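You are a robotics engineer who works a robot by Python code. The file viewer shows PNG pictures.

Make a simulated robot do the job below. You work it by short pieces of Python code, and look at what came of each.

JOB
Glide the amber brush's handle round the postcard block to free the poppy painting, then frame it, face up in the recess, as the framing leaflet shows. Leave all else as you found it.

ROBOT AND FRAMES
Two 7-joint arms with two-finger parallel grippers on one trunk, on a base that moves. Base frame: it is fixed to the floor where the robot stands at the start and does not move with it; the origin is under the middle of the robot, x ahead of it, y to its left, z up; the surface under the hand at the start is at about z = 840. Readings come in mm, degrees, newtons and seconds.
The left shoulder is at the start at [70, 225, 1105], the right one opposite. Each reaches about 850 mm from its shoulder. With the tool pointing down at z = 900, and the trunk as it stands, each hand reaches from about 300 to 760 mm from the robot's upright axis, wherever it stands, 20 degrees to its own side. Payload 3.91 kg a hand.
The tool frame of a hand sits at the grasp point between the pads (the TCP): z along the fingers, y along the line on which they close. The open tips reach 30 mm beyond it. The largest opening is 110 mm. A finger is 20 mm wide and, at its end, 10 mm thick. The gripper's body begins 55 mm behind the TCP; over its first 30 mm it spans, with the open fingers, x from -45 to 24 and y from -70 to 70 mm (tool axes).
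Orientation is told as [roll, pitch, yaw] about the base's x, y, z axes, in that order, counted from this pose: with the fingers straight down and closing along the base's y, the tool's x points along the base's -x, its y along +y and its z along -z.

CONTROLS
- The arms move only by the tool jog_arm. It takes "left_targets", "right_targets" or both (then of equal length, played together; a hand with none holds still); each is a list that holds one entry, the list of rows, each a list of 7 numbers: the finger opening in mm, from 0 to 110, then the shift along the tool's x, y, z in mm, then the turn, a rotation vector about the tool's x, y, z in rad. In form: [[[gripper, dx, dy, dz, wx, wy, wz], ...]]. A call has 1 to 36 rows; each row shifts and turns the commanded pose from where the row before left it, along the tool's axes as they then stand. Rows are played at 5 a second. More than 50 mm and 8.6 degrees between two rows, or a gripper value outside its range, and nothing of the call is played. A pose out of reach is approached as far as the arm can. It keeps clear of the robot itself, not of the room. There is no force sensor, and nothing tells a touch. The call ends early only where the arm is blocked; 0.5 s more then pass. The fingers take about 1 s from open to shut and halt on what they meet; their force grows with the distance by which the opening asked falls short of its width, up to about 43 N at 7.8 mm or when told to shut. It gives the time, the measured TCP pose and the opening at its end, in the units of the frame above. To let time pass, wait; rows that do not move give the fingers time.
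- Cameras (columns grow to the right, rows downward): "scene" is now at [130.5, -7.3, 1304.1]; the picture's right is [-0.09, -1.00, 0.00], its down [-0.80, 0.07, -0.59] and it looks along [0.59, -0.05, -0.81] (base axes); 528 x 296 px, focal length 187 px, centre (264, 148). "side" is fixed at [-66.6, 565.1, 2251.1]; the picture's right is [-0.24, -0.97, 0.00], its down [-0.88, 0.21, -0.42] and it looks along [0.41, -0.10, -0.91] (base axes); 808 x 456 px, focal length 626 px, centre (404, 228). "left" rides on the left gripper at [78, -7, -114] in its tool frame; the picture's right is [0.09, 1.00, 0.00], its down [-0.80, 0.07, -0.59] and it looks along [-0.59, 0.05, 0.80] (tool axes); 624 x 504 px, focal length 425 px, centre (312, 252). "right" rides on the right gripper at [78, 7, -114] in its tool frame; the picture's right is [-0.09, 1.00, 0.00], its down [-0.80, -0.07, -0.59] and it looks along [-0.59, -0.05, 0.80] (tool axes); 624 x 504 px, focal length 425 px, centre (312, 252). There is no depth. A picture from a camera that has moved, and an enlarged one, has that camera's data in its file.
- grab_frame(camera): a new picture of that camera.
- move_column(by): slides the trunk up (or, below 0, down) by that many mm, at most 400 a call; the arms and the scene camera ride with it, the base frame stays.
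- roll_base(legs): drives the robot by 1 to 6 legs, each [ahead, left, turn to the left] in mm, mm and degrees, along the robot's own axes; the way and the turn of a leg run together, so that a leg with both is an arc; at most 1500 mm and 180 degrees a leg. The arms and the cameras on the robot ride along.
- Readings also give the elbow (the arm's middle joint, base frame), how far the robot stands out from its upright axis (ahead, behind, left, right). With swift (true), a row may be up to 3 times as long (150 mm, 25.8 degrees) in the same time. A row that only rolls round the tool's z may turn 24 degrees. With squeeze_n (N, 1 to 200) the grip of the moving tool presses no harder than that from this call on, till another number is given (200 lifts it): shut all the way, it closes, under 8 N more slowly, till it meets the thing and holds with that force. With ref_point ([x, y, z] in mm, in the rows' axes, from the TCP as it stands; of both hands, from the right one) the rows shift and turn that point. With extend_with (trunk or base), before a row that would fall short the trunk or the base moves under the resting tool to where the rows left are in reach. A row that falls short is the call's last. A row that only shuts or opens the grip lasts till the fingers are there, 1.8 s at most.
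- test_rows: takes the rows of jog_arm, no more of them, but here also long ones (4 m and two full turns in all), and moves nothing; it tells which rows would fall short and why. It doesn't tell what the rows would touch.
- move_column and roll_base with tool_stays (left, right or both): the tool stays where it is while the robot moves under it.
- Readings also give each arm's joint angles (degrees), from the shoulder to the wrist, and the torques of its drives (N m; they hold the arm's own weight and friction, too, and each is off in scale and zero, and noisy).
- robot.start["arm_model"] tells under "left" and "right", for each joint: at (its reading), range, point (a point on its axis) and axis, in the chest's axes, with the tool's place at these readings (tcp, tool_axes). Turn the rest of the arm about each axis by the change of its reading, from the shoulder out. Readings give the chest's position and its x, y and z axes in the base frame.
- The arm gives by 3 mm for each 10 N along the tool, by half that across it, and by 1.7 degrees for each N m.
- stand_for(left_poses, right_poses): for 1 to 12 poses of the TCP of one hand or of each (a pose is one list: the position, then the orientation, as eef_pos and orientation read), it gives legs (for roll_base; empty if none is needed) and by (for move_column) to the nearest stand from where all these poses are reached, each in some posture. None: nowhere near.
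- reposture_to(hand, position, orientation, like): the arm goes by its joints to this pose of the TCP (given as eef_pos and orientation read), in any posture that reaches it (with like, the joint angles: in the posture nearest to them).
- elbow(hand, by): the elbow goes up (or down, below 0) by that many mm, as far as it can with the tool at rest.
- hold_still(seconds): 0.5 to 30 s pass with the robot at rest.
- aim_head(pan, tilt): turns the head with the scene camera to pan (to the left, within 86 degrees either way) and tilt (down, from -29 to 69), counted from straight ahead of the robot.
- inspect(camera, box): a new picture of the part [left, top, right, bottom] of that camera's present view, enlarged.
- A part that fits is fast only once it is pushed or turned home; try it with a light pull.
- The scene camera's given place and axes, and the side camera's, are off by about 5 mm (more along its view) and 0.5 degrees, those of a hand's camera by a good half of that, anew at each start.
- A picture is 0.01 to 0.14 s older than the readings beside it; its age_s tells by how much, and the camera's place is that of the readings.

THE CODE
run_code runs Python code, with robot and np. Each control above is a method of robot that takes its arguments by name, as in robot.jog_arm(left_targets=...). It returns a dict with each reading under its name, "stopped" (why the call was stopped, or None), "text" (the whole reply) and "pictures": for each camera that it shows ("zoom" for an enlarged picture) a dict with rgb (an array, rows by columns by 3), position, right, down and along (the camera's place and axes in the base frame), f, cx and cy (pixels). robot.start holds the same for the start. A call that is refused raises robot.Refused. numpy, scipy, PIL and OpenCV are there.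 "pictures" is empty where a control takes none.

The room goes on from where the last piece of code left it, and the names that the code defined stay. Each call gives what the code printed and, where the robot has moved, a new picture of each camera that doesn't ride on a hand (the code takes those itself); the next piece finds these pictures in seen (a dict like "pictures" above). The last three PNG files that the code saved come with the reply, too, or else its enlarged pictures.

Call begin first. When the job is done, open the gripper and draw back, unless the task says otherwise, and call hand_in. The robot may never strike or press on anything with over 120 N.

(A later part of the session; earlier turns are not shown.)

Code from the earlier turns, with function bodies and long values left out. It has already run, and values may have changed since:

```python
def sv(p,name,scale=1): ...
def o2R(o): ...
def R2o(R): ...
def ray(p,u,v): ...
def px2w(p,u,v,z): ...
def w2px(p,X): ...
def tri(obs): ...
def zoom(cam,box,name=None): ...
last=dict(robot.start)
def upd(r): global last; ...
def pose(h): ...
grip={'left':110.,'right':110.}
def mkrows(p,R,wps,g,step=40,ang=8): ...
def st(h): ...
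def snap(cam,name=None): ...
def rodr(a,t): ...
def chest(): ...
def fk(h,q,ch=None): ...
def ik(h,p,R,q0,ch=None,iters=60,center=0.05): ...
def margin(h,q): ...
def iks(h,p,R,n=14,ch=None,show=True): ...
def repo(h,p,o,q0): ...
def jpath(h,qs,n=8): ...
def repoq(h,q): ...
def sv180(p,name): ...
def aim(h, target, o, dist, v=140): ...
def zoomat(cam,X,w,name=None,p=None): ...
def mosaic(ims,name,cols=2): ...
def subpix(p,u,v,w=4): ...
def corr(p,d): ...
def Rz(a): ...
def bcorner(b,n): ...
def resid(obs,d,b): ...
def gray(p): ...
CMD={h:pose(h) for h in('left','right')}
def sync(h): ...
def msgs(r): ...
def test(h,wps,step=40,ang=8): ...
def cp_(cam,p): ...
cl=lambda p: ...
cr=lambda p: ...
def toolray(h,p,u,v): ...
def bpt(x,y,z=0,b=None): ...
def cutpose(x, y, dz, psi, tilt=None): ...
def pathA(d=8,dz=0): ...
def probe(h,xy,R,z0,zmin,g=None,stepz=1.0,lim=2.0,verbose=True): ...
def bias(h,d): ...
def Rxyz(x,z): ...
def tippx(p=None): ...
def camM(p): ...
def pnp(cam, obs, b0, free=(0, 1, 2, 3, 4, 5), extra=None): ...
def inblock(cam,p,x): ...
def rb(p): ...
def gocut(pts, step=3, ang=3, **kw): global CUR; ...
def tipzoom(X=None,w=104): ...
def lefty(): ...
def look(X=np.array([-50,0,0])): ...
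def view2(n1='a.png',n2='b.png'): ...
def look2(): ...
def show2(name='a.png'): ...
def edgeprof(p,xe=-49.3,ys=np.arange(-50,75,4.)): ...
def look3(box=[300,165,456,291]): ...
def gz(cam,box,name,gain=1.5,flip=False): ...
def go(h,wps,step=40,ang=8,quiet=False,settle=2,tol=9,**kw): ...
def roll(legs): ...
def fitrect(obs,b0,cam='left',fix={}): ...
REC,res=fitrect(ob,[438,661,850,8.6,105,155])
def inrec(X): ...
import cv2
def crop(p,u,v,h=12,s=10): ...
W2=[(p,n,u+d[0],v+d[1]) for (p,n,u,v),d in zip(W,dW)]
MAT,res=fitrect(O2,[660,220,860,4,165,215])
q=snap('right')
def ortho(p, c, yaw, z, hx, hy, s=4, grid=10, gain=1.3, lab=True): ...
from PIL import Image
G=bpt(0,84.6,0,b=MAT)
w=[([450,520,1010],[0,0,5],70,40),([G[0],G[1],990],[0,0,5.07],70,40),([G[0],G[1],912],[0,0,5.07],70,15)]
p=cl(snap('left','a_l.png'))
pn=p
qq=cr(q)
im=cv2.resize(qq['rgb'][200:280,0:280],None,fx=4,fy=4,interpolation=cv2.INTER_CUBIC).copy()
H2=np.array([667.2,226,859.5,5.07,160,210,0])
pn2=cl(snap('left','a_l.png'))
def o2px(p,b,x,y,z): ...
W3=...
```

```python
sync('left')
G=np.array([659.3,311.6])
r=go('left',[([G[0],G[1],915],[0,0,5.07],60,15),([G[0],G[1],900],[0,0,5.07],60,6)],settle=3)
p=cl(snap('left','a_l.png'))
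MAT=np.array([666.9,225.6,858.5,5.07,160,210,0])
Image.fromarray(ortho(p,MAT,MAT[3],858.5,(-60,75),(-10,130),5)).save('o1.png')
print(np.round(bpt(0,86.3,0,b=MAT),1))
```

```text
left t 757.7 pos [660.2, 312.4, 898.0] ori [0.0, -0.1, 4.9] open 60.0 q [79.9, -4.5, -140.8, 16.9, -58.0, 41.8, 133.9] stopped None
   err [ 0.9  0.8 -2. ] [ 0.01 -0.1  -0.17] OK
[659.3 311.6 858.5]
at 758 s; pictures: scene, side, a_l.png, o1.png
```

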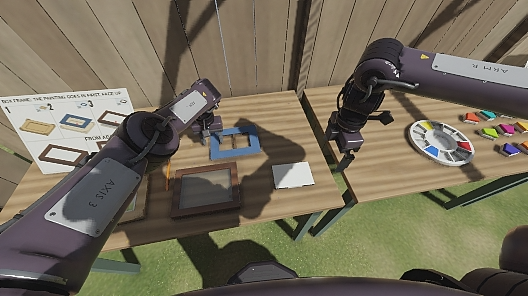

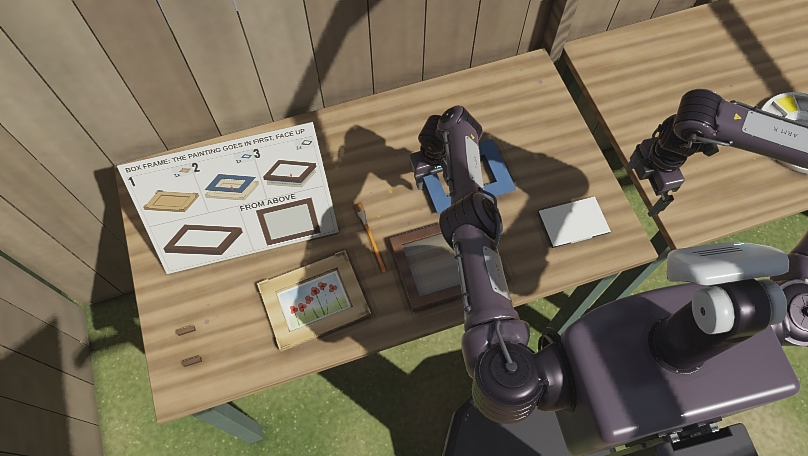

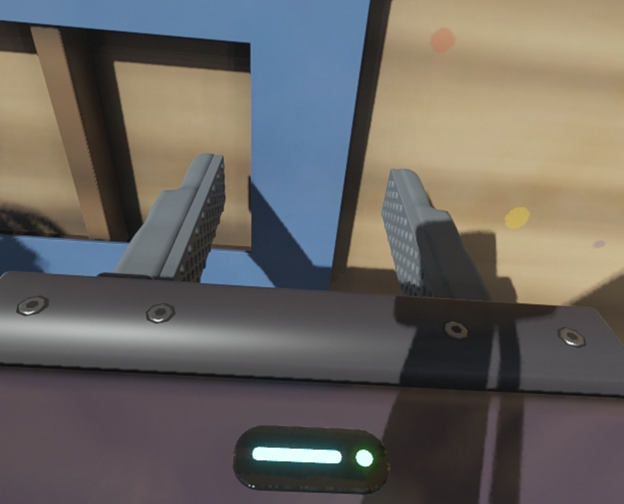

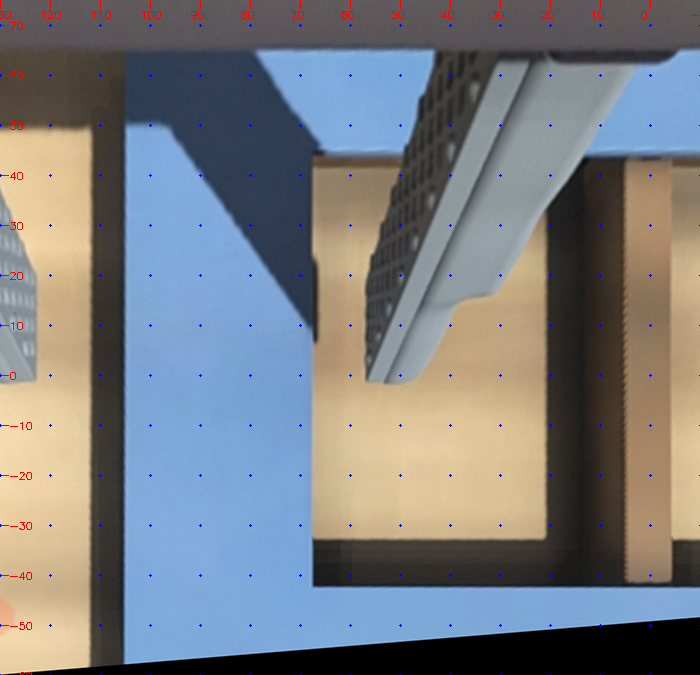

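```python
r=go('left',[([659.5,309.0,895],[0,0,5.2],60,4),([659.5,309.0,884],[0,0,5.2],60,3)],settle=3)
r=go('left',[([659.5,309.0,884],[0,0,5.2],46,3)],settle=3)
p=cl(snap('left','a_l.png'))
zoom('left',[200,110,420,290],'a_z.png')
zoom('scene',[185,115,275,175],'a_c.png')
```

```text
left t 760.3 pos [657.9, 313.3, 882.3] ori [0.0, -0.2, 4.9] open 60.0 q [80.2, -3.4, -144.2, 21.2, -52.2, 42.3, 139.9] stopped None
   err [-1.6  4.3 -1.7] [ 0.02 -0.2  -0.3 ] OK
left t 762.1 pos [656.8, 311.6, 881.9] ori [0.1, -0.1, 4.9] open 46.1 q [80.5, -3.2, -143.4, 21.9, -52.8, 41.6, 139.6] stopped None
   err [-2.7  2.6 -2.1] [ 0.11 -0.09 -0.3 ] OK
at 762 s; pictures: scene, side, a_l.png, a_z.png, a_c.png
```

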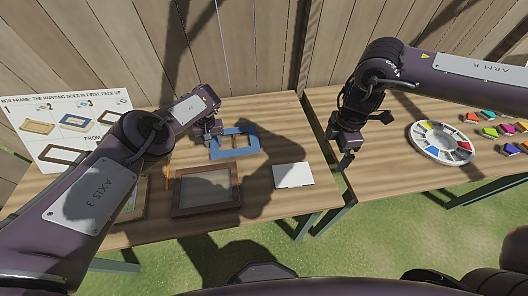

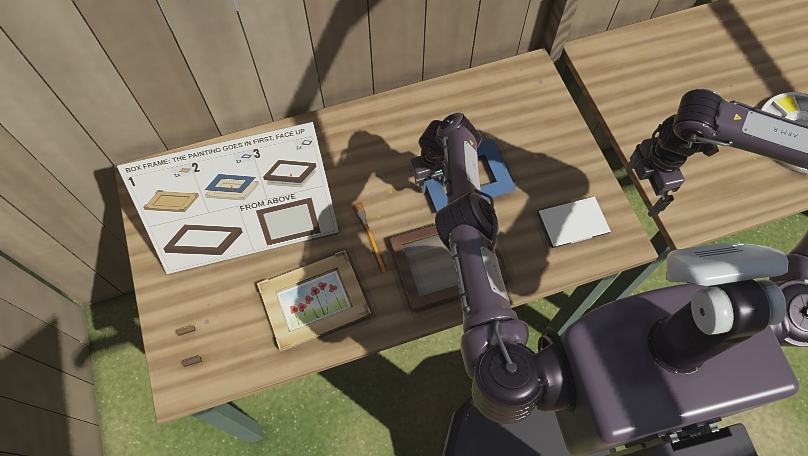

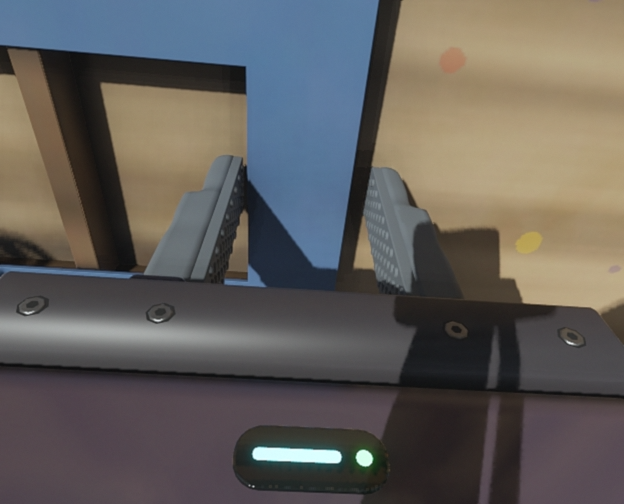

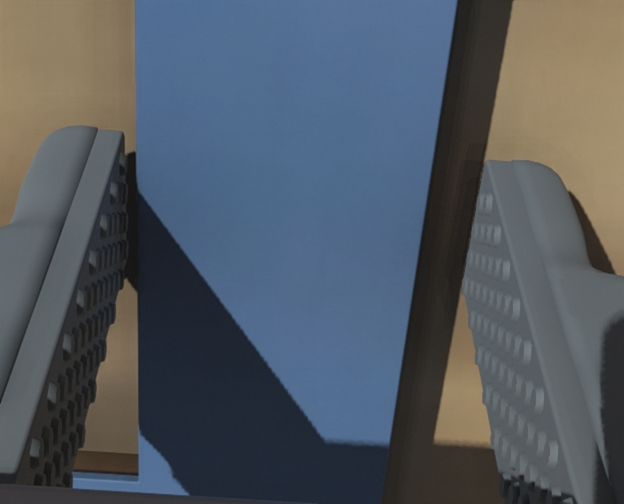

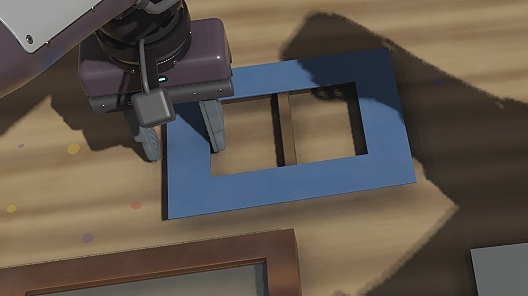

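```python
r=go('left',[([660.5,306.8,885],[0,0,5.2],46,3)],settle=3)
p=cl(snap('left')); zoom('left',[200,110,420,290],'a_z0.png')
r=go('left',[([660.5,306.8,885],[0,0,5.2],32,3)],settle=6)
p=cl(snap('left','a_l.png'))
zoom('left',[200,110,420,290],'a_z.png')
```

```text
left t 763.0 pos [657.9, 310.0, 883.5] ori [0.1, -0.1, 4.9] open 46.1 q [80.2, -4.0, -144.7, 20.7, -52.3, 43.0, 140.1] stopped None
   err [-2.6  3.2 -1.5] [ 0.11 -0.09 -0.3 ] OK
left t 765.0 pos [658.9, 309.2, 884.8] ori [0.2, -0.1, 4.8] open 35.7 q [80.0, -4.4, -145.7, 20.1, -52.0, 43.9, 140.5] stopped None
   err [-1.6  2.4 -0.2] [ 0.21 -0.08 -0.4 ] OK
at 765 s; pictures: scene, side, a_z0.png, a_l.png, a_z.png
```

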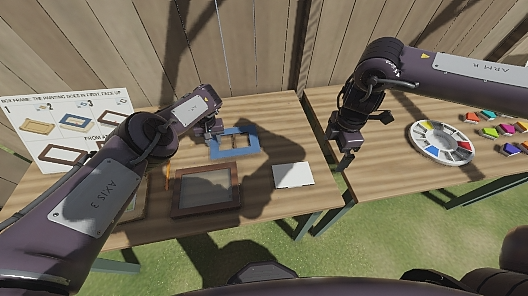

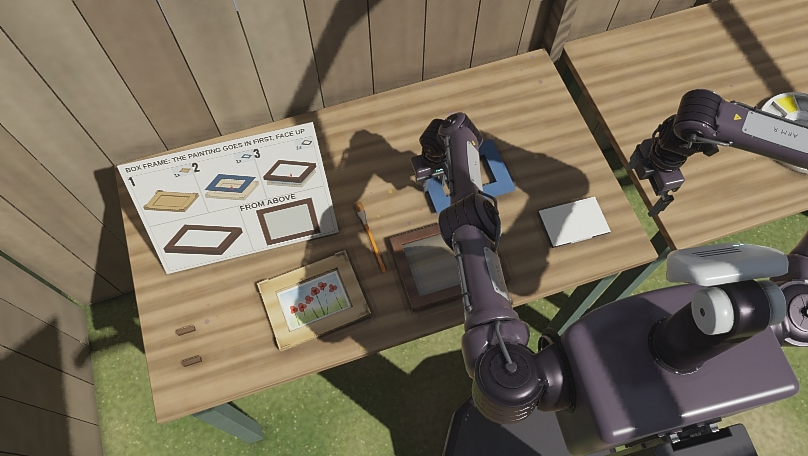

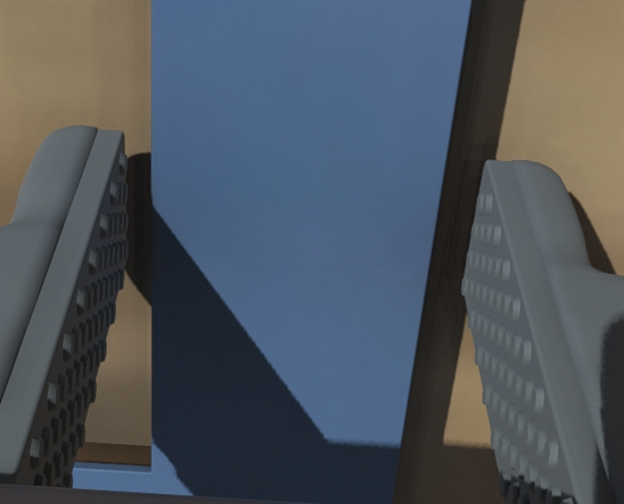

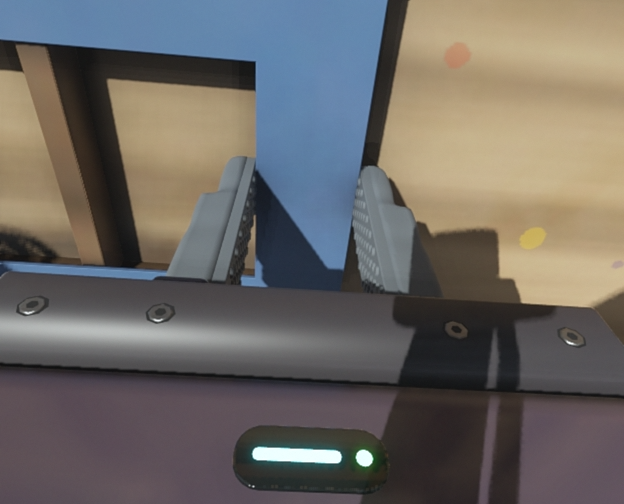

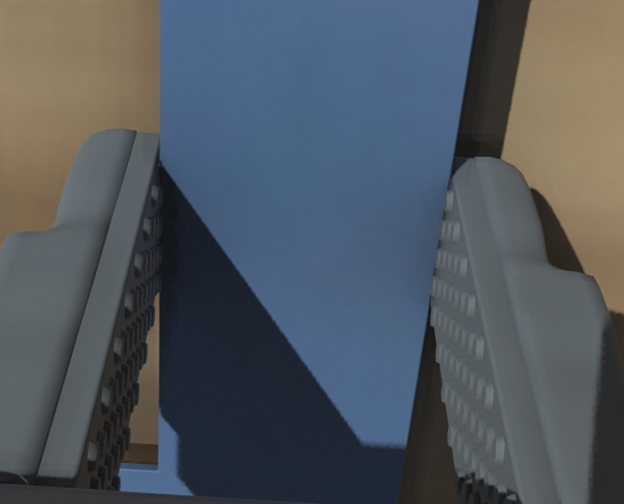

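```python
pg=p
r=go('left',[([660.5,306.8,907],[0,0,5.2],32,3)],settle=3)
p=cl(snap('left','a_l.png'))
zoom('scene',[185,110,275,170],'a_c.png')
print(np.abs(p['rgb'].astype(float)-pg['rgb']).mean())
```

```text
left t 767.3 pos [659.0, 308.8, 907.3] ori [0.2, 0.0, 5.0] open 35.7 q [84.2, -1.9, -140.3, 25.6, -56.5, 39.8, 137.6] stopped None
   err [-1.5  2.   0.3] [ 0.2   0.02 -0.2 ] OK
12.928773868878036
at 767 s; pictures: scene, side, a_l.png, a_c.png
```

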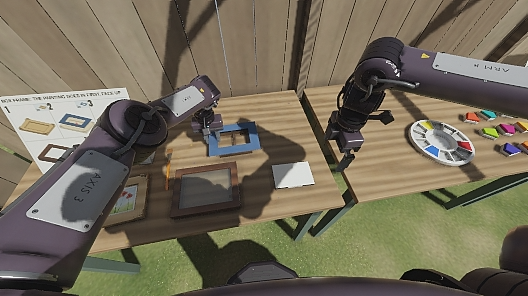

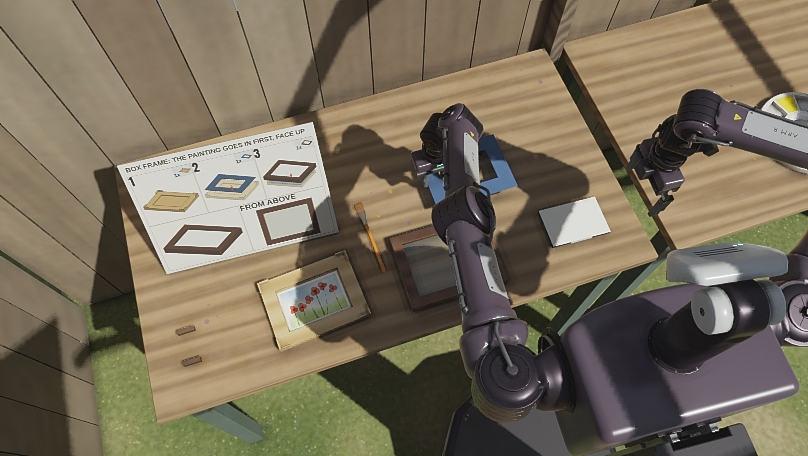

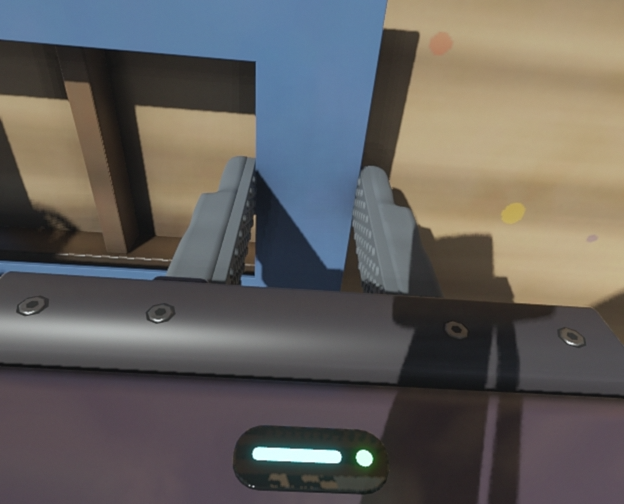

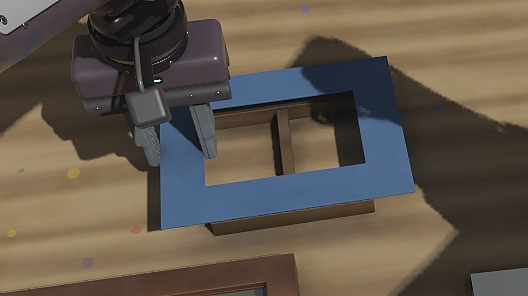

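```python
T=bpt(0,86.25,0,b=REC); print(T)
w=[([655,312,950],[0,0,5.2],32,8),([450,430,950],[0,0,7],32,18),([T[0],T[1],950],[0,0,9.3],32,18)]
ok=test('left',[(a,b,c,45) for a,b,c,d in w]+[([T[0],T[1],880],[0,0,9.3],32,45)])
if ok:
    r=go('left',w[:2],ang=4,settle=1)
    if r['ok']: r=go('left',w[2:],ang=4,settle=2)
p=cl(snap('left','a_l.png'))
```

```text
[419.67 743.23 852.81]
every row is in reach
left t 772.7 pos [449.1, 432.4, 948.1] ori [0.0, -0.1, 6.9] open 35.7 q [99.3, 55.8, -121.0, 104.3, -66.0, -0.8, 143.8] stopped None
   err [-0.9  2.4 -1.9] [ 0.01 -0.1  -0.1 ] OK
left t 777.3 pos [419.5, 748.4, 946.9] ori [-0.2, -0.4, 9.2] open 35.7 q [101.1, 76.5, -125.6, 68.3, -67.0, 11.4, 92.6] stopped None
   err [-0.17  5.17 -3.1 ] [-0.13 -0.43 -0.1 ] OK
at 777 s; pictures: scene, side, a_l.png
```

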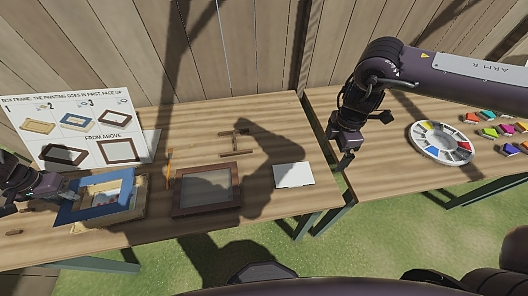

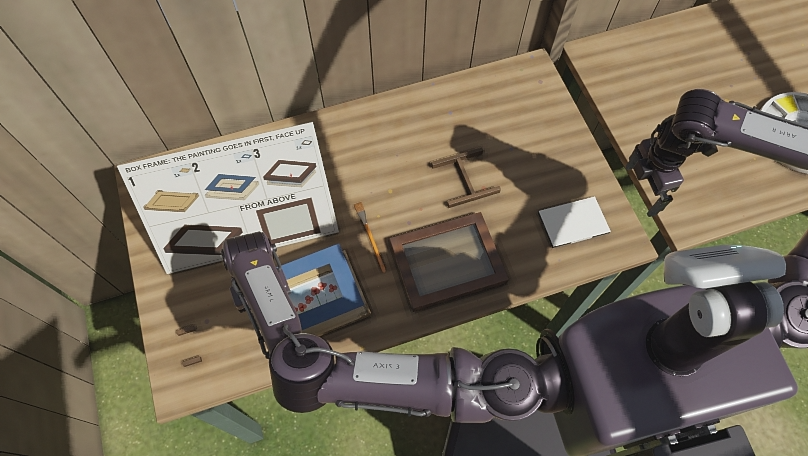

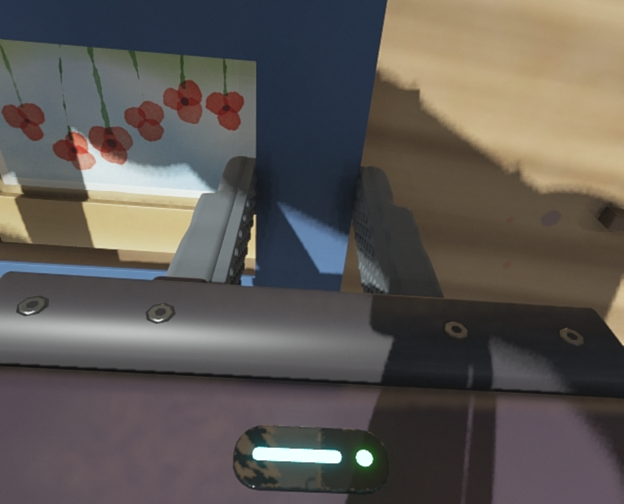

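```python
print(last['text'][-1500:])
s=snap('side')
for u,v in ((158,421),(400,345),(655,262),(200,412),(255,440),(470,395),(455,410),(445,455)):
    print((u,v),np.round(px2w(s,u,v,840)[:2]),np.round(px2w(s,u,v,0)[:2]),np.round(px2w(s,u,v,300)[:2]))
```

```text
time: 0.0
left_eef_pos: [488.3, 153.2, 1082.3]
left_orientation: [0.0, 0.0, 0.0]
left_opening: 110.2
left_joint angles: [144.9, 23.2, -124.9, 90.4, -83.7, 48.5, 144.0]
left_joint torques: [16.15, -0.57, 5.9, -6.5, -0.02, 0.09, -0.08]
left_elbow: [243.0, 327.2, 1329.5]
right_eef_pos: [413.4, -163.3, 1030.8]
right_orientation: [0.0, 0.2, 0.0]
right_opening: 110.1
right_joint angles: [141.4, 38.8, -114.7, 114.4, -83.8, 39.0, 159.1]
right_joint torques: [12.07, -0.64, 6.9, -5.07, 0.06, 0.0, 0.0]
right_elbow: [231.1, -399.8, 1289.3]
trunk travel left (down, up): [-600.0, 340.0]
robot x, y, heading: [4.3, -1.2, 0.2]
stands out: [540.0, 265.0, 407.0, 473.0]
chest position: [4.9, -1.0, 1104.0]
chest axes: [[1.0, 0.0, -0.0038], [0.0, 1.0, 0.0003], [0.0038, -0.0003, 1.0]]
head pan, tilt: [-5.3, 53.4]
(158, 421) [ 243. 1040.] [ 427. 1322.] [ 362. 1221.]
(400, 345) [281. 490.] [489. 445.] [415. 461.]
(655, 262) [ 333. -157.] [ 572. -588.] [ 487. -434.]
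(200, 412) [241. 949.] [ 423. 1178.] [ 358. 1096.]
(255, 440) [154. 840.] [ 286. 1004.] [239. 946.]
(470, 395) [136. 366.] [257. 247.] [214. 289.]
(455, 410) [113. 407.] [220. 312.] [182. 346.]
(445, 455) [ 28. 452.] [ 85. 385.] [ 65. 409.]
at 777 s; pictures: none, as the robot has not moved
```

```python
r=robot.hold_still(seconds=0.5); upd(r); print(r['text'])
sync('left')
r=go('left',[([420,743,965],[0,0,9.3],32,8)],ang=4,settle=1)
print(robot.stand_for(left_poses=[[446,434,890,0,0,4],[417,763,890,0,0,9],[446,434,960,0,0,4]],right_poses=[[460,223,890,0,0,4],[450,555,890,0,0,9],[450,555,960,0,0,9]])['text'])
```

```text
time: 777.8
left_eef_pos: [419.4, 748.3, 946.9]
left_orientation: [-0.2, -0.4, 9.2]
left_opening: 35.7
left_joint angles: [101.1, 76.5, -125.6, 68.3, -67.0, 11.4, 92.6]
left_joint torques: [12.19, -3.09, 6.95, -2.11, -0.02, 0.13, -0.06]
left_elbow: [156.9, 661.8, 1316.4]
right_eef_pos: [449.4, -99.2, 1059.1]
right_orientation: [0.0, 0.0, 90.3]
right_opening: 109.6
right_joint angles: [105.4, 55.2, -106.4, 110.2, -83.4, 6.8, 54.0]
right_joint torques: [14.06, -0.46, 8.3, -1.81, 0.05, -0.11, -0.02]
right_elbow: [253.4, -312.1, 1352.6]
trunk travel left (down, up): [-807.0, 133.0]
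robot x, y, heading: [-0.2, 150.1, 0.2]
stands out: [519.0, 265.0, 659.0, 532.0]
chest position: [4.4, 149.8, 1310.1]
chest axes: [[1.0, 0.0, -0.0037], [0.0, 1.0, -0.0012], [0.0037, 0.0012, 1.0]]
head pan, tilt: [-5.3, 53.4]
left t 778.9 pos [418.7, 741.9, 966.2] ori [-0.1, 0.2, 9.2] open 35.7 q [103.7, 77.2, -124.2, 70.1, -71.3, 9.7, 92.7] stopped None
   err [-1.3 -1.1  1.2] [-0.13  0.18 -0.1 ] OK
legs: [[75.0, 300.0, 0.0]]
by: 0.0
at 779 s; pictures: scene, side
```

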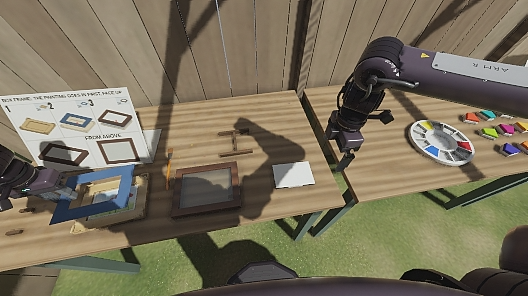

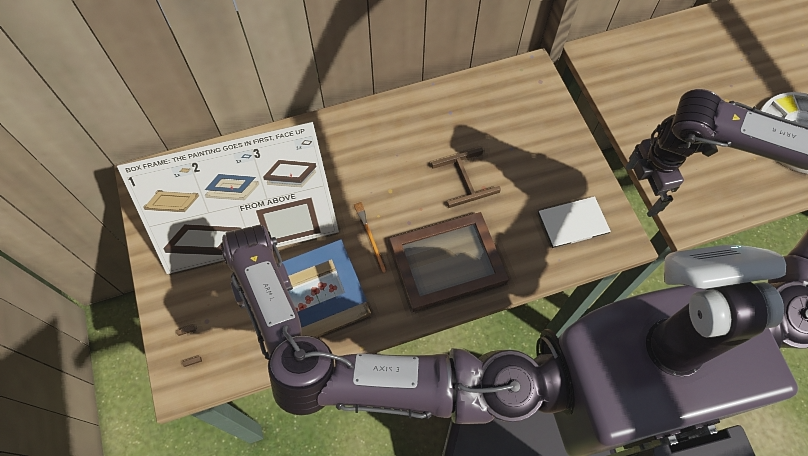

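```python
r=robot.roll_base(legs=[[0,320,0]],tool_stays='left'); upd(r); print(r['stopped'],r['robot x, y, heading'],r['chest position'])
sync('left'); sync('right'); st('left'); st('right')
p=cl(snap('left','a_l.png'))
```

```text
None [0.5, 464.2, 0.0] [4.7, 466.9, 1305.5]
left t 785.7 pos [419.8, 739.7, 966.5] ori [0.2, 0.3, 9.0] open 35.7 q [100.7, 59.5, -117.9, 112.6, -70.7, -2.1, 150.7] stopped None
right t 785.7 pos [447.2, 217.4, 1058.6] ori [-0.1, -0.1, 89.9] open 109.6 q [105.7, 55.2, -106.0, 110.3, -83.8, 7.2, 54.1] stopped None
at 786 s; pictures: scene, side, a_l.png
```

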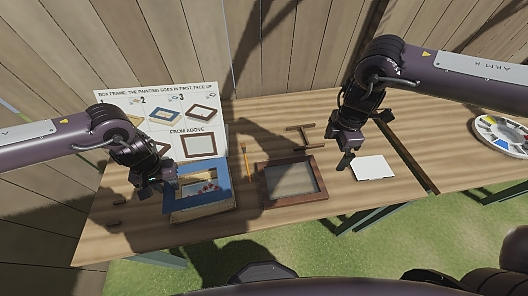

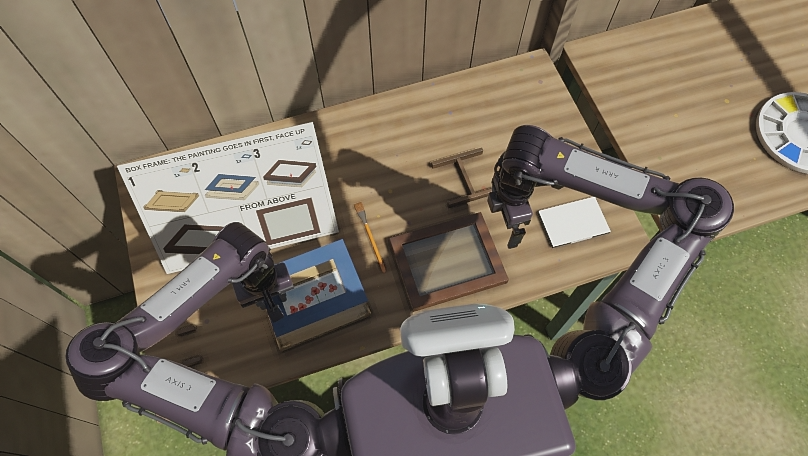

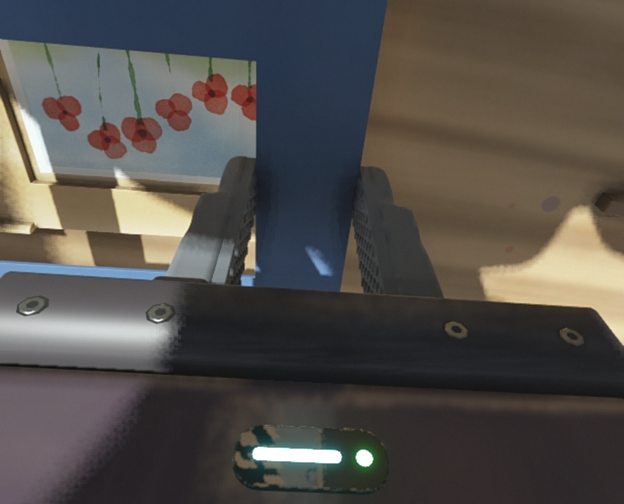

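```python
r=go('left',[([419.7,743.2,899],[0,0,9.3],32,8)],ang=4,settle=2)
w=[([455,400,1040],[0,0,99.3],0,30),([453,535,970],[0,0,99.3],0,25)]
if test('right',w): r=go('right',w)
q=cr(snap('right','a_r.png')); p=cl(snap('left','a_l.png'))
Image.fromarray(ortho(q,REC,REC[3],852.5,(-100,100),(-130,0),4)).save('o1.png')
```

```text
left t 787.9 pos [420.8, 741.8, 898.6] ori [0.1, -0.2, 9.1] open 35.7 q [91.2, 56.8, -120.0, 106.4, -61.7, -7.5, 146.8] stopped None
   err [ 1.1 -1.4 -0.4] [ 0.13 -0.18 -0.2 ] OK
every row is in reach
right t 791.4 pos [452.8, 535.3, 970.6] ori [0.1, -0.2, 99.4] open 0.2 q [98.2, -3.2, -113.7, 80.9, -67.0, 11.7, 75.3] stopped None
   err [-0.2  0.3  0.6] [0.18 0.13 0.1 ] OK
at 791 s; pictures: scene, side, a_r.png, a_l.png, o1.png
```

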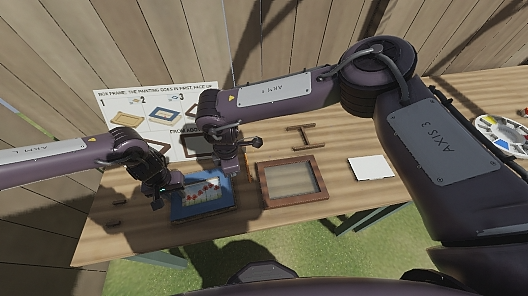

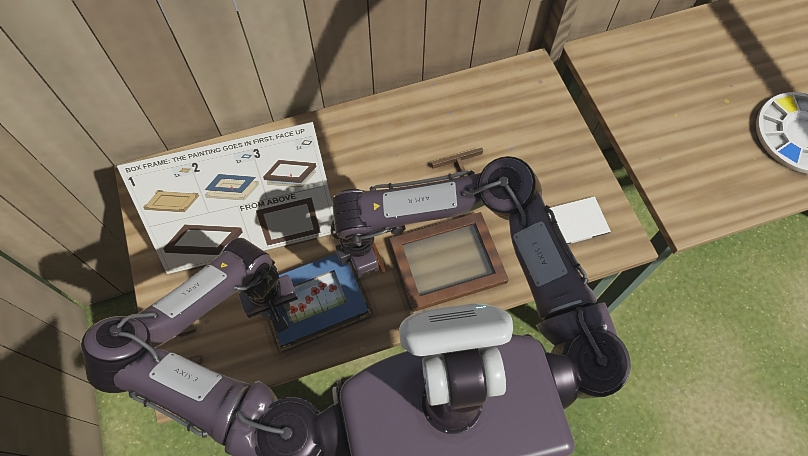

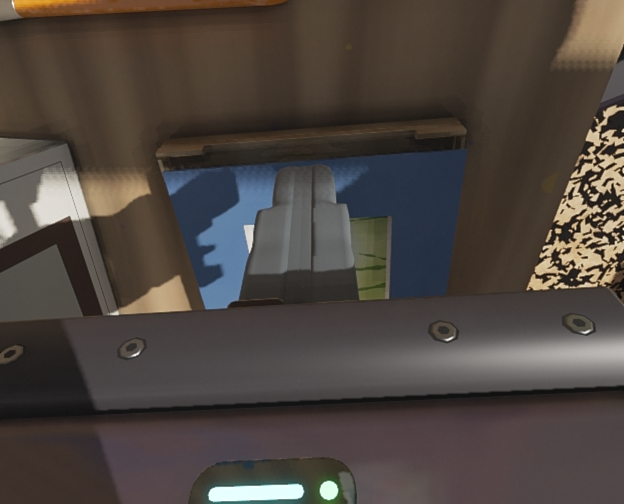

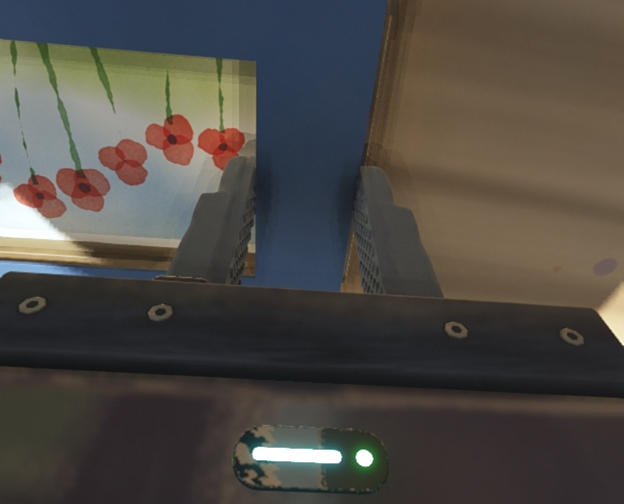

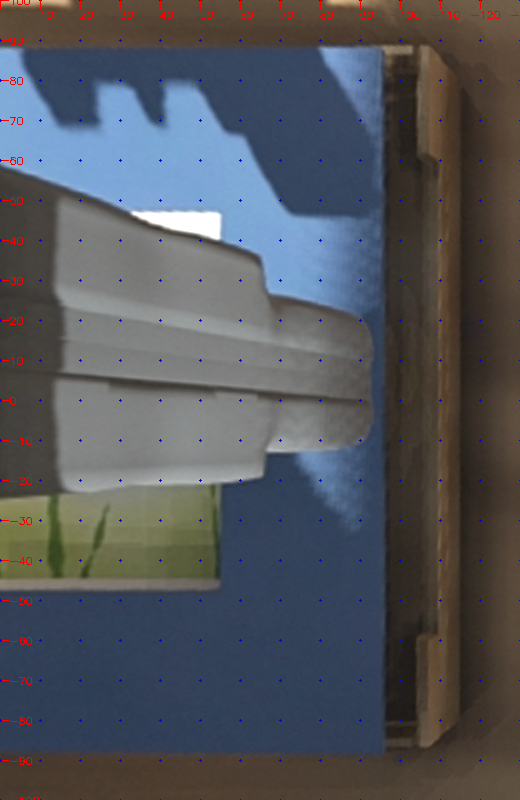

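```python
r=go('left',[([420.6,744.5,890],[0,0,9.3],32,3)],ang=4,settle=3)
def matview():
    q=cr(snap('right')); p=cl(snap('left'))
    zm=pose('left')[0][2]-24.4
    a=ortho(q,REC,REC[3],856,(-95,95),(-120,-85),5,gain=1.8); a2=ortho(q,REC,REC[3],zm,(-95,95),(-120,-85),5,gain=1.8)
    b=ortho(p,REC,REC[3],852.5,(-95,95),(55,120),5,gain=1.6); b2=ortho(p,REC,REC[3],zm,(-95,95),(55,120),5,gain=1.6)
    Image.fromarray(np.hstack([b,b2,a,a2])).save('o1.png'); print('zm',zm,'tcp in rec',inrec(pose('left')[0]))
    return p,q
p,q=matview()
zoom('side',[255,240,385,360],'a_s.png')
```

```text
left t 792.9 pos [422.1, 744.0, 888.7] ori [0.0, -0.2, 9.1] open 35.7 q [91.4, 55.7, -121.8, 105.4, -59.9, -7.4, 146.8] stopped None
   err [ 1.5 -0.5 -1.3] [ 0.03 -0.2  -0.2 ] OK
zm 864.3000000000001 tcp in rec [ 2.5 86.6]
at 793 s; pictures: scene, side, o1.png, a_s.png
```

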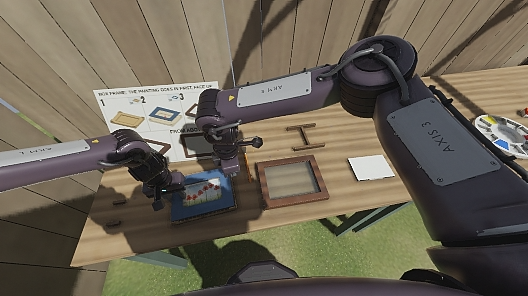

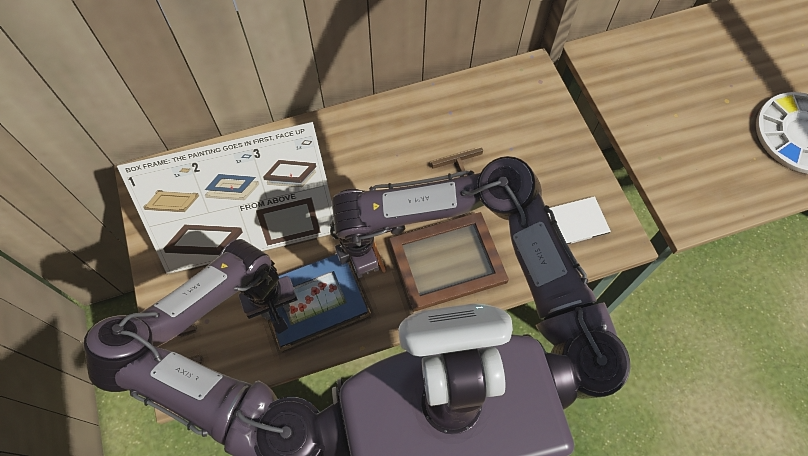

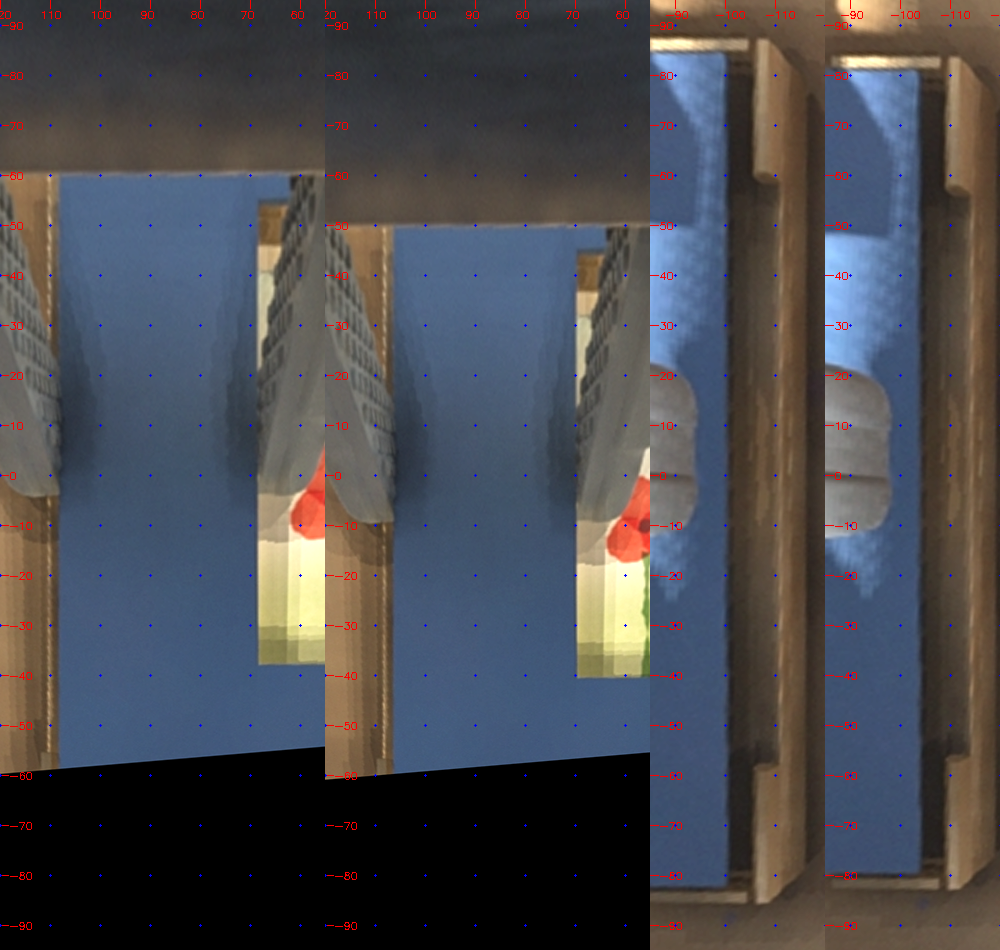

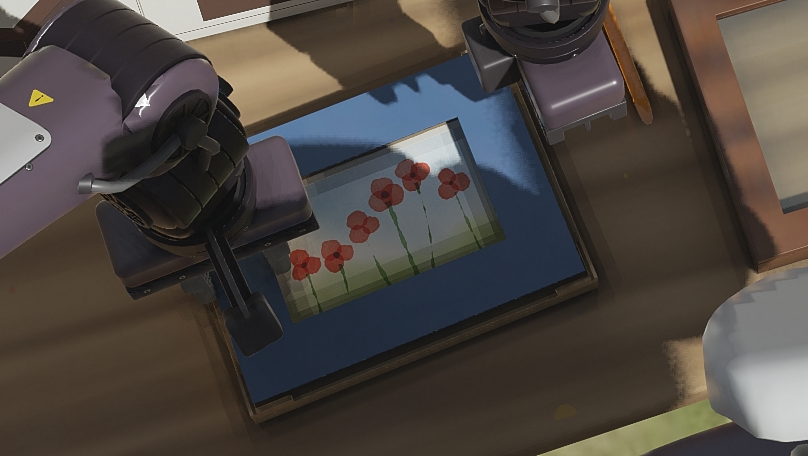

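```python
r=go('left',[([420.7,743.8,886.5],[0,0,9.3],32,2),([420.7,743.8,884],[0,0,9.3],32,1.5)],ang=4,settle=3)
p,q=matview()
```

```text
left t 794.4 pos [421.6, 743.5, 883.8] ori [0.0, -0.2, 9.1] open 35.7 q [90.6, 55.3, -121.9, 104.8, -59.2, -7.7, 146.6] stopped None
   err [ 0.9 -0.3 -0.2] [ 0.03 -0.2  -0.2 ] OK
zm 859.4 tcp in rec [ 2.  86.2]
at 794 s; pictures: scene, side, o1.png
```

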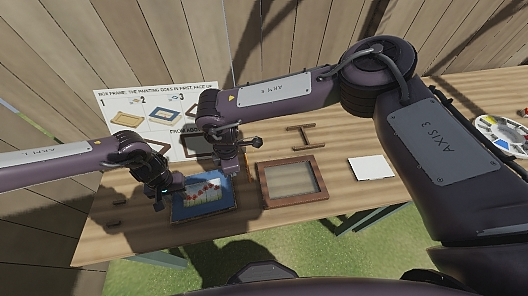

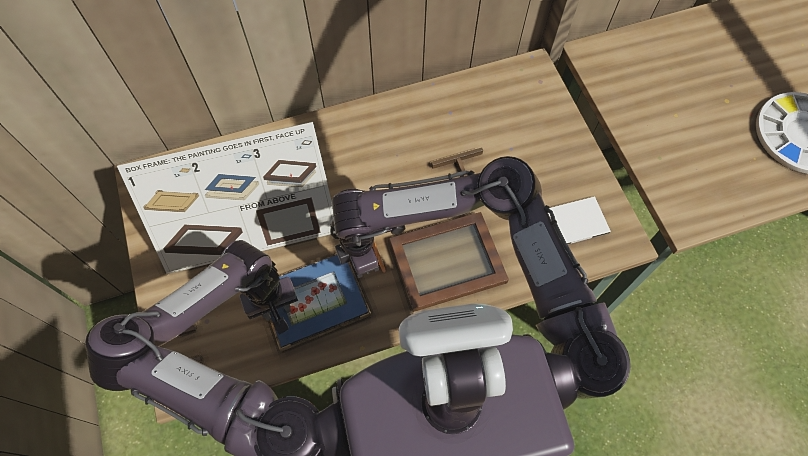

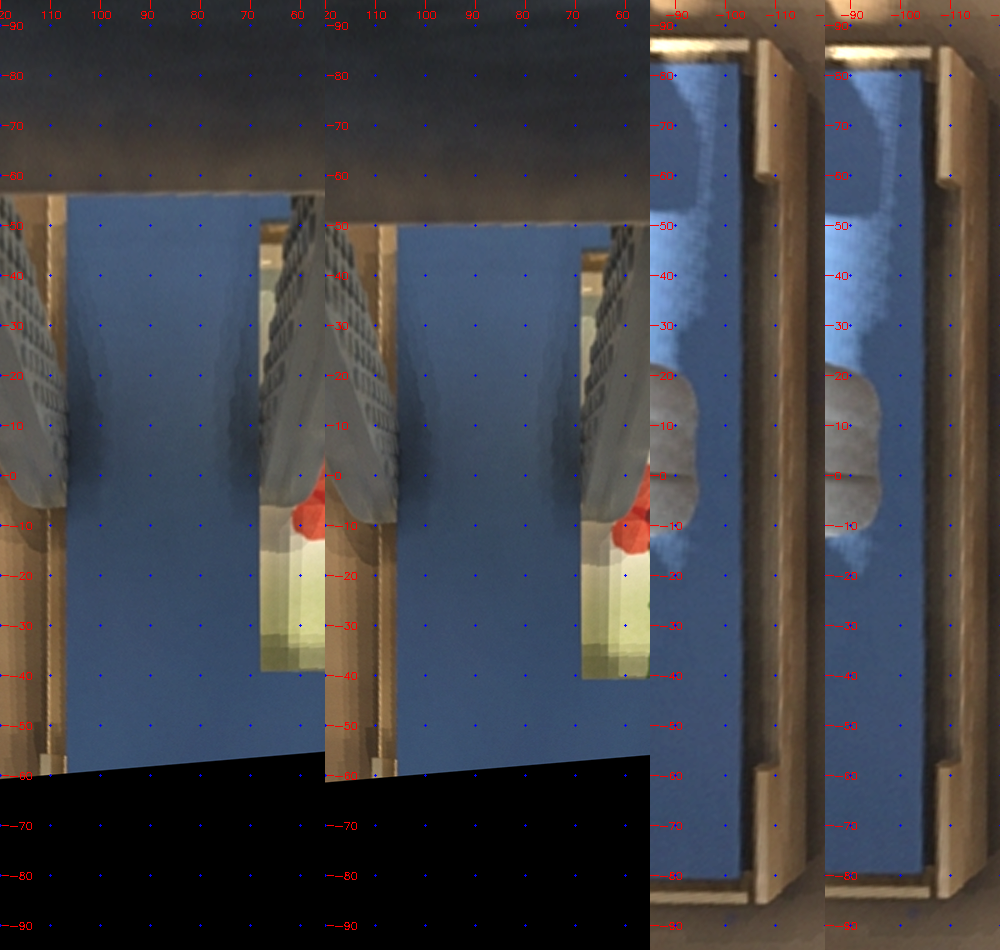

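```python
r=go('left',[([420.7,743.8,883.5],[0,0,9.3],44,1.5)],ang=4,settle=5)
q=cr(snap('right')); p=cl(snap('left','a_l.png'))
a=ortho(q,REC,REC[3],854,(-95,95),(-120,-50),5,gain=1.8); b=ortho(p,REC,REC[3],854,(-95,95),(55,120),5,gain=1.6)
Image.fromarray(np.hstack([b,a])).save('o1.png')
```

```text
left t 796.4 pos [421.6, 743.6, 883.9] ori [0.0, -0.1, 9.1] open 44.0 q [90.6, 55.3, -121.9, 104.8, -59.3, -7.6, 146.6] stopped None
   err [ 0.9 -0.2  0.4] [ 0.02 -0.1  -0.2 ] OK
at 796 s; pictures: scene, side, a_l.png, o1.png
```

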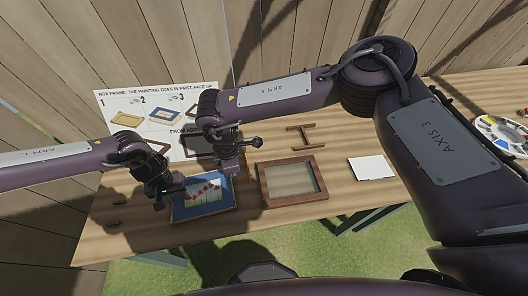

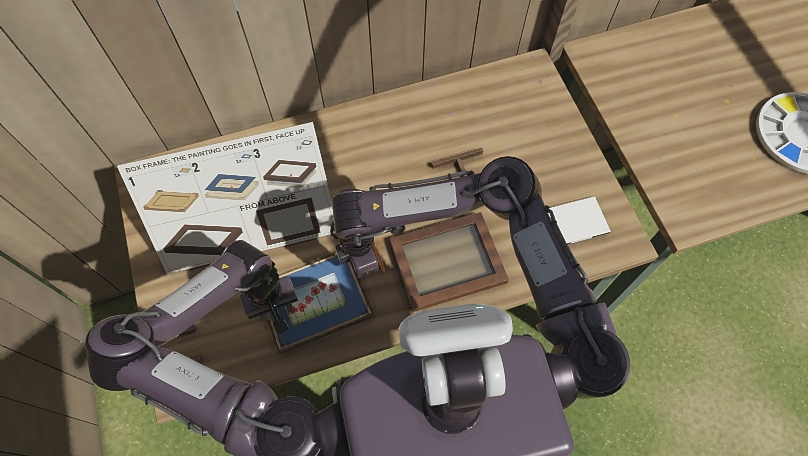

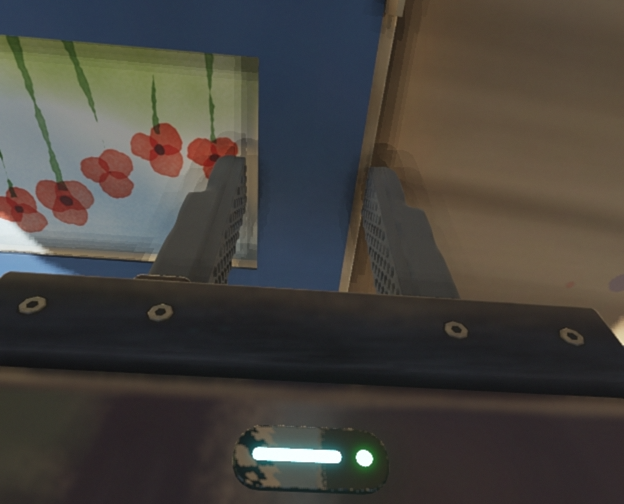

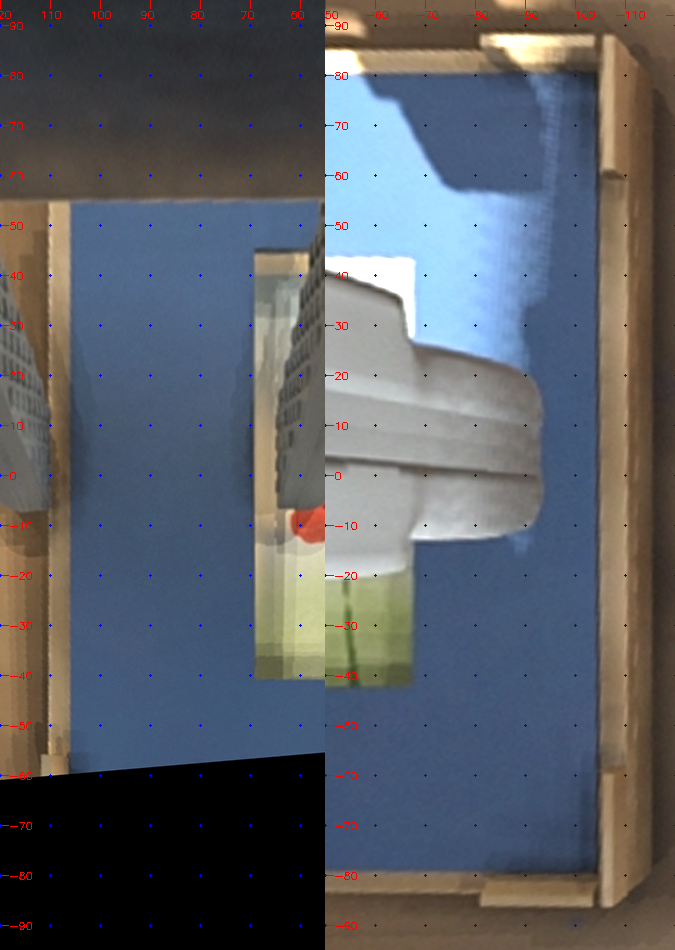

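```python
A=bpt(1,92,0,b=REC); B=bpt(0.8,-92,0,b=REC)
r=go('left',[([420.7,743.8,900],[0,0,9.3],44,5),([A[0],A[1],900],[0,0,9.3],0,5)],ang=4,settle=5)
r=go('right',[([B[0],B[1],940],[0,0,99.3],0,15),([B[0],B[1],900],[0,0,99.3],0,10)],settle=2)
def both(wl,wr,step=10,ang=4,settle=2,quiet=False):
    # straight lines for both hands, equal row counts
    from scipy.spatial.transform import Rotation as Ro
    rows={'left':[],'right':[]}
    cur={h:(np.array(CMD[h][0],float),np.array(CMD[h][1],float)) for h in rows}
    for a,b in zip(wl,wr):
        tg={}
        n=1
        for h,x in (('left',a),('right',b)):
            P=np.array(x[0],float); R=np.array(x[1],float); R=o2R(R) if R.shape==(3,) else R
            rv=Ro.from_matrix(cur[h][1].T@R).as_rotvec(); tg[h]=(P,R,rv,x[2])
            s_=x[3] if len(x)>3 else step
            n=max(n,int(np.ceil(np.linalg.norm(P-cur[h][0])/s_-1e-6)),int(np.ceil(np.degrees(np.linalg.norm(rv))/ang-1e-6)))
        for h in rows:
            P,R,rv,g=tg[h]; p0,R0=cur[h]; Rk=R0.copy()
            for k in range(n):
                rows[h].append([float(g),*map(float,Rk.T@((P-p0)/n)),*map(float,rv/n)]); Rk=Rk@Ro.from_rotvec(rv/n).as_matrix()
            cur[h]=(P,R)
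    for h in rows: rows[h]+=[[rows[h][-1][0],0,0,0,0,0,0]]*settle
    return rows,cur
print(type(CMD['left']),CMD['left'],grip)
```

```text
left t 798.7 pos [421.5, 748.9, 900.4] ori [-0.3, 0.0, 9.2] open 0.0 q [92.5, 57.5, -120.9, 106.4, -61.6, -6.7, 146.2] stopped None
   err [ 1.77 -0.16  0.4 ] [-0.3  -0.05 -0.1 ] OK
right t 801.2 pos [450.3, 567.4, 901.6] ori [0.1, -0.1, 99.4] open 0.2 q [88.5, -12.1, -119.0, 67.7, -62.4, 9.0, 72.9] stopped None
   err [ 1.17 -0.03  1.6 ] [0.08 0.11 0.1 ] OK
<class 'tuple'> (array([419.73, 749.06, 900.  ]), array([[-0.99, -0.16,  0.  ],
       [-0.16,  0.99,  0.  ],
       [ 0.  ,  0.  , -1.  ]])) {'left': 0, 'right': 0}
at 801 s; pictures: scene, side
```

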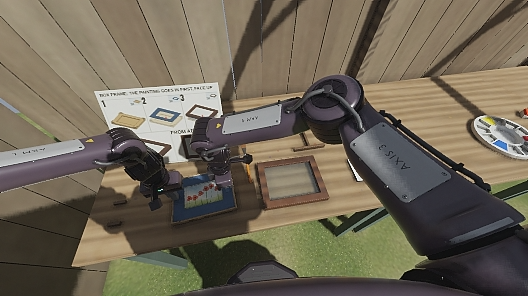

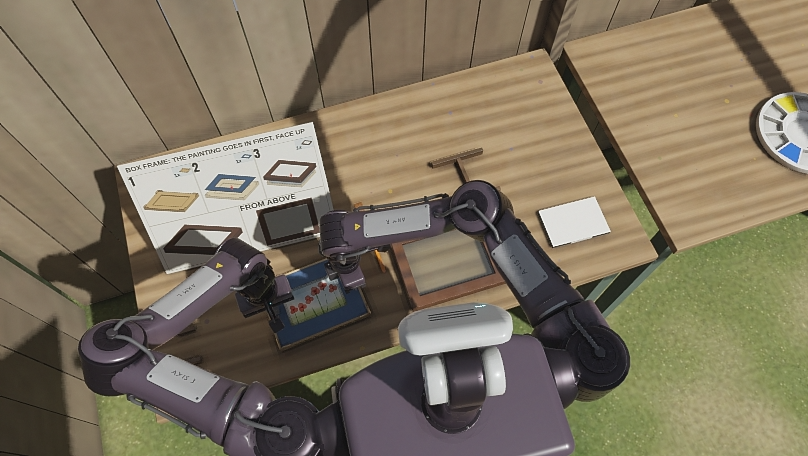

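```python
def go2(wl,wr,step=10,ang=4,settle=2,dry=False):
    rows,cur=both(wl,wr,step,ang,settle)
    n=len(rows['left'])
    if dry:
        r=robot.test_rows(left_targets=[rows['left'][:36]],right_targets=[rows['right'][:36]]); print(n,r['text']); return r['text'].startswith('every')
    for i in range(0,n,36):
        r=robot.jog_arm(left_targets=[rows['left'][i:i+36]],right_targets=[rows['right'][i:i+36]]); upd(r)
        if r['stopped']: print('STOPPED',r['stopped']); sync('left'); sync('right'); break
    else:
        for h in rows: CMD[h]=cur[h]
    for h in rows: grip[h]=rows[h][-1][0]
    for h in rows:
        P,R=pose(h); print(h,np.round(P,1),r[h+'_orientation'],'open',r[h+'_opening'],'err',np.round(P-cur[h][0],1))
    r['ok']=not r['stopped']
    return r
def LR(z,zr=None): return [([A[0],A[1],z],[0,0,9.3],0)],[([B[0],B[1],z if zr is None else zr],[0,0,99.3],0)]
r=go2(*LR(888,887),step=4)
for z in (884,882,880):
    r=go2(*LR(z,z-1),step=2,settle=3)
```

```text
left [420.6 748.2 887.5] [-0.3, 0.0, 9.2] open 0.0 err [ 0.9 -0.9 -0.5]
right [450.7 566.2 887.2] [0.1, -0.1, 99.4] open 0.2 err [ 1.6 -1.2  0.2]
left [418.9 748.6 885.2] [-0.3, -0.1, 9.2] open 0.0 err [-0.8 -0.5  1.2]
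right [448.5 566.8 885.6] [0.1, -0.1, 99.4] open 0.2 err [-0.6 -0.6  2.6]
left [418.9 748.6 885.1] [-0.2, 0.0, 9.2] open 0.0 err [-0.8 -0.5  3.1]
right [448.5 566.7 885.6] [0.1, -0.2, 99.5] open 0.2 err [-0.6 -0.7  4.6]
left [419.  748.6 885.1] [-0.2, 0.0, 9.2] open 0.0 err [-0.7 -0.5  5.1]
right [448.6 566.7 885.5] [0.0, -0.2, 99.5] open 0.2 err [-0.5 -0.7  6.5]
at 805 s; pictures: scene, side
```

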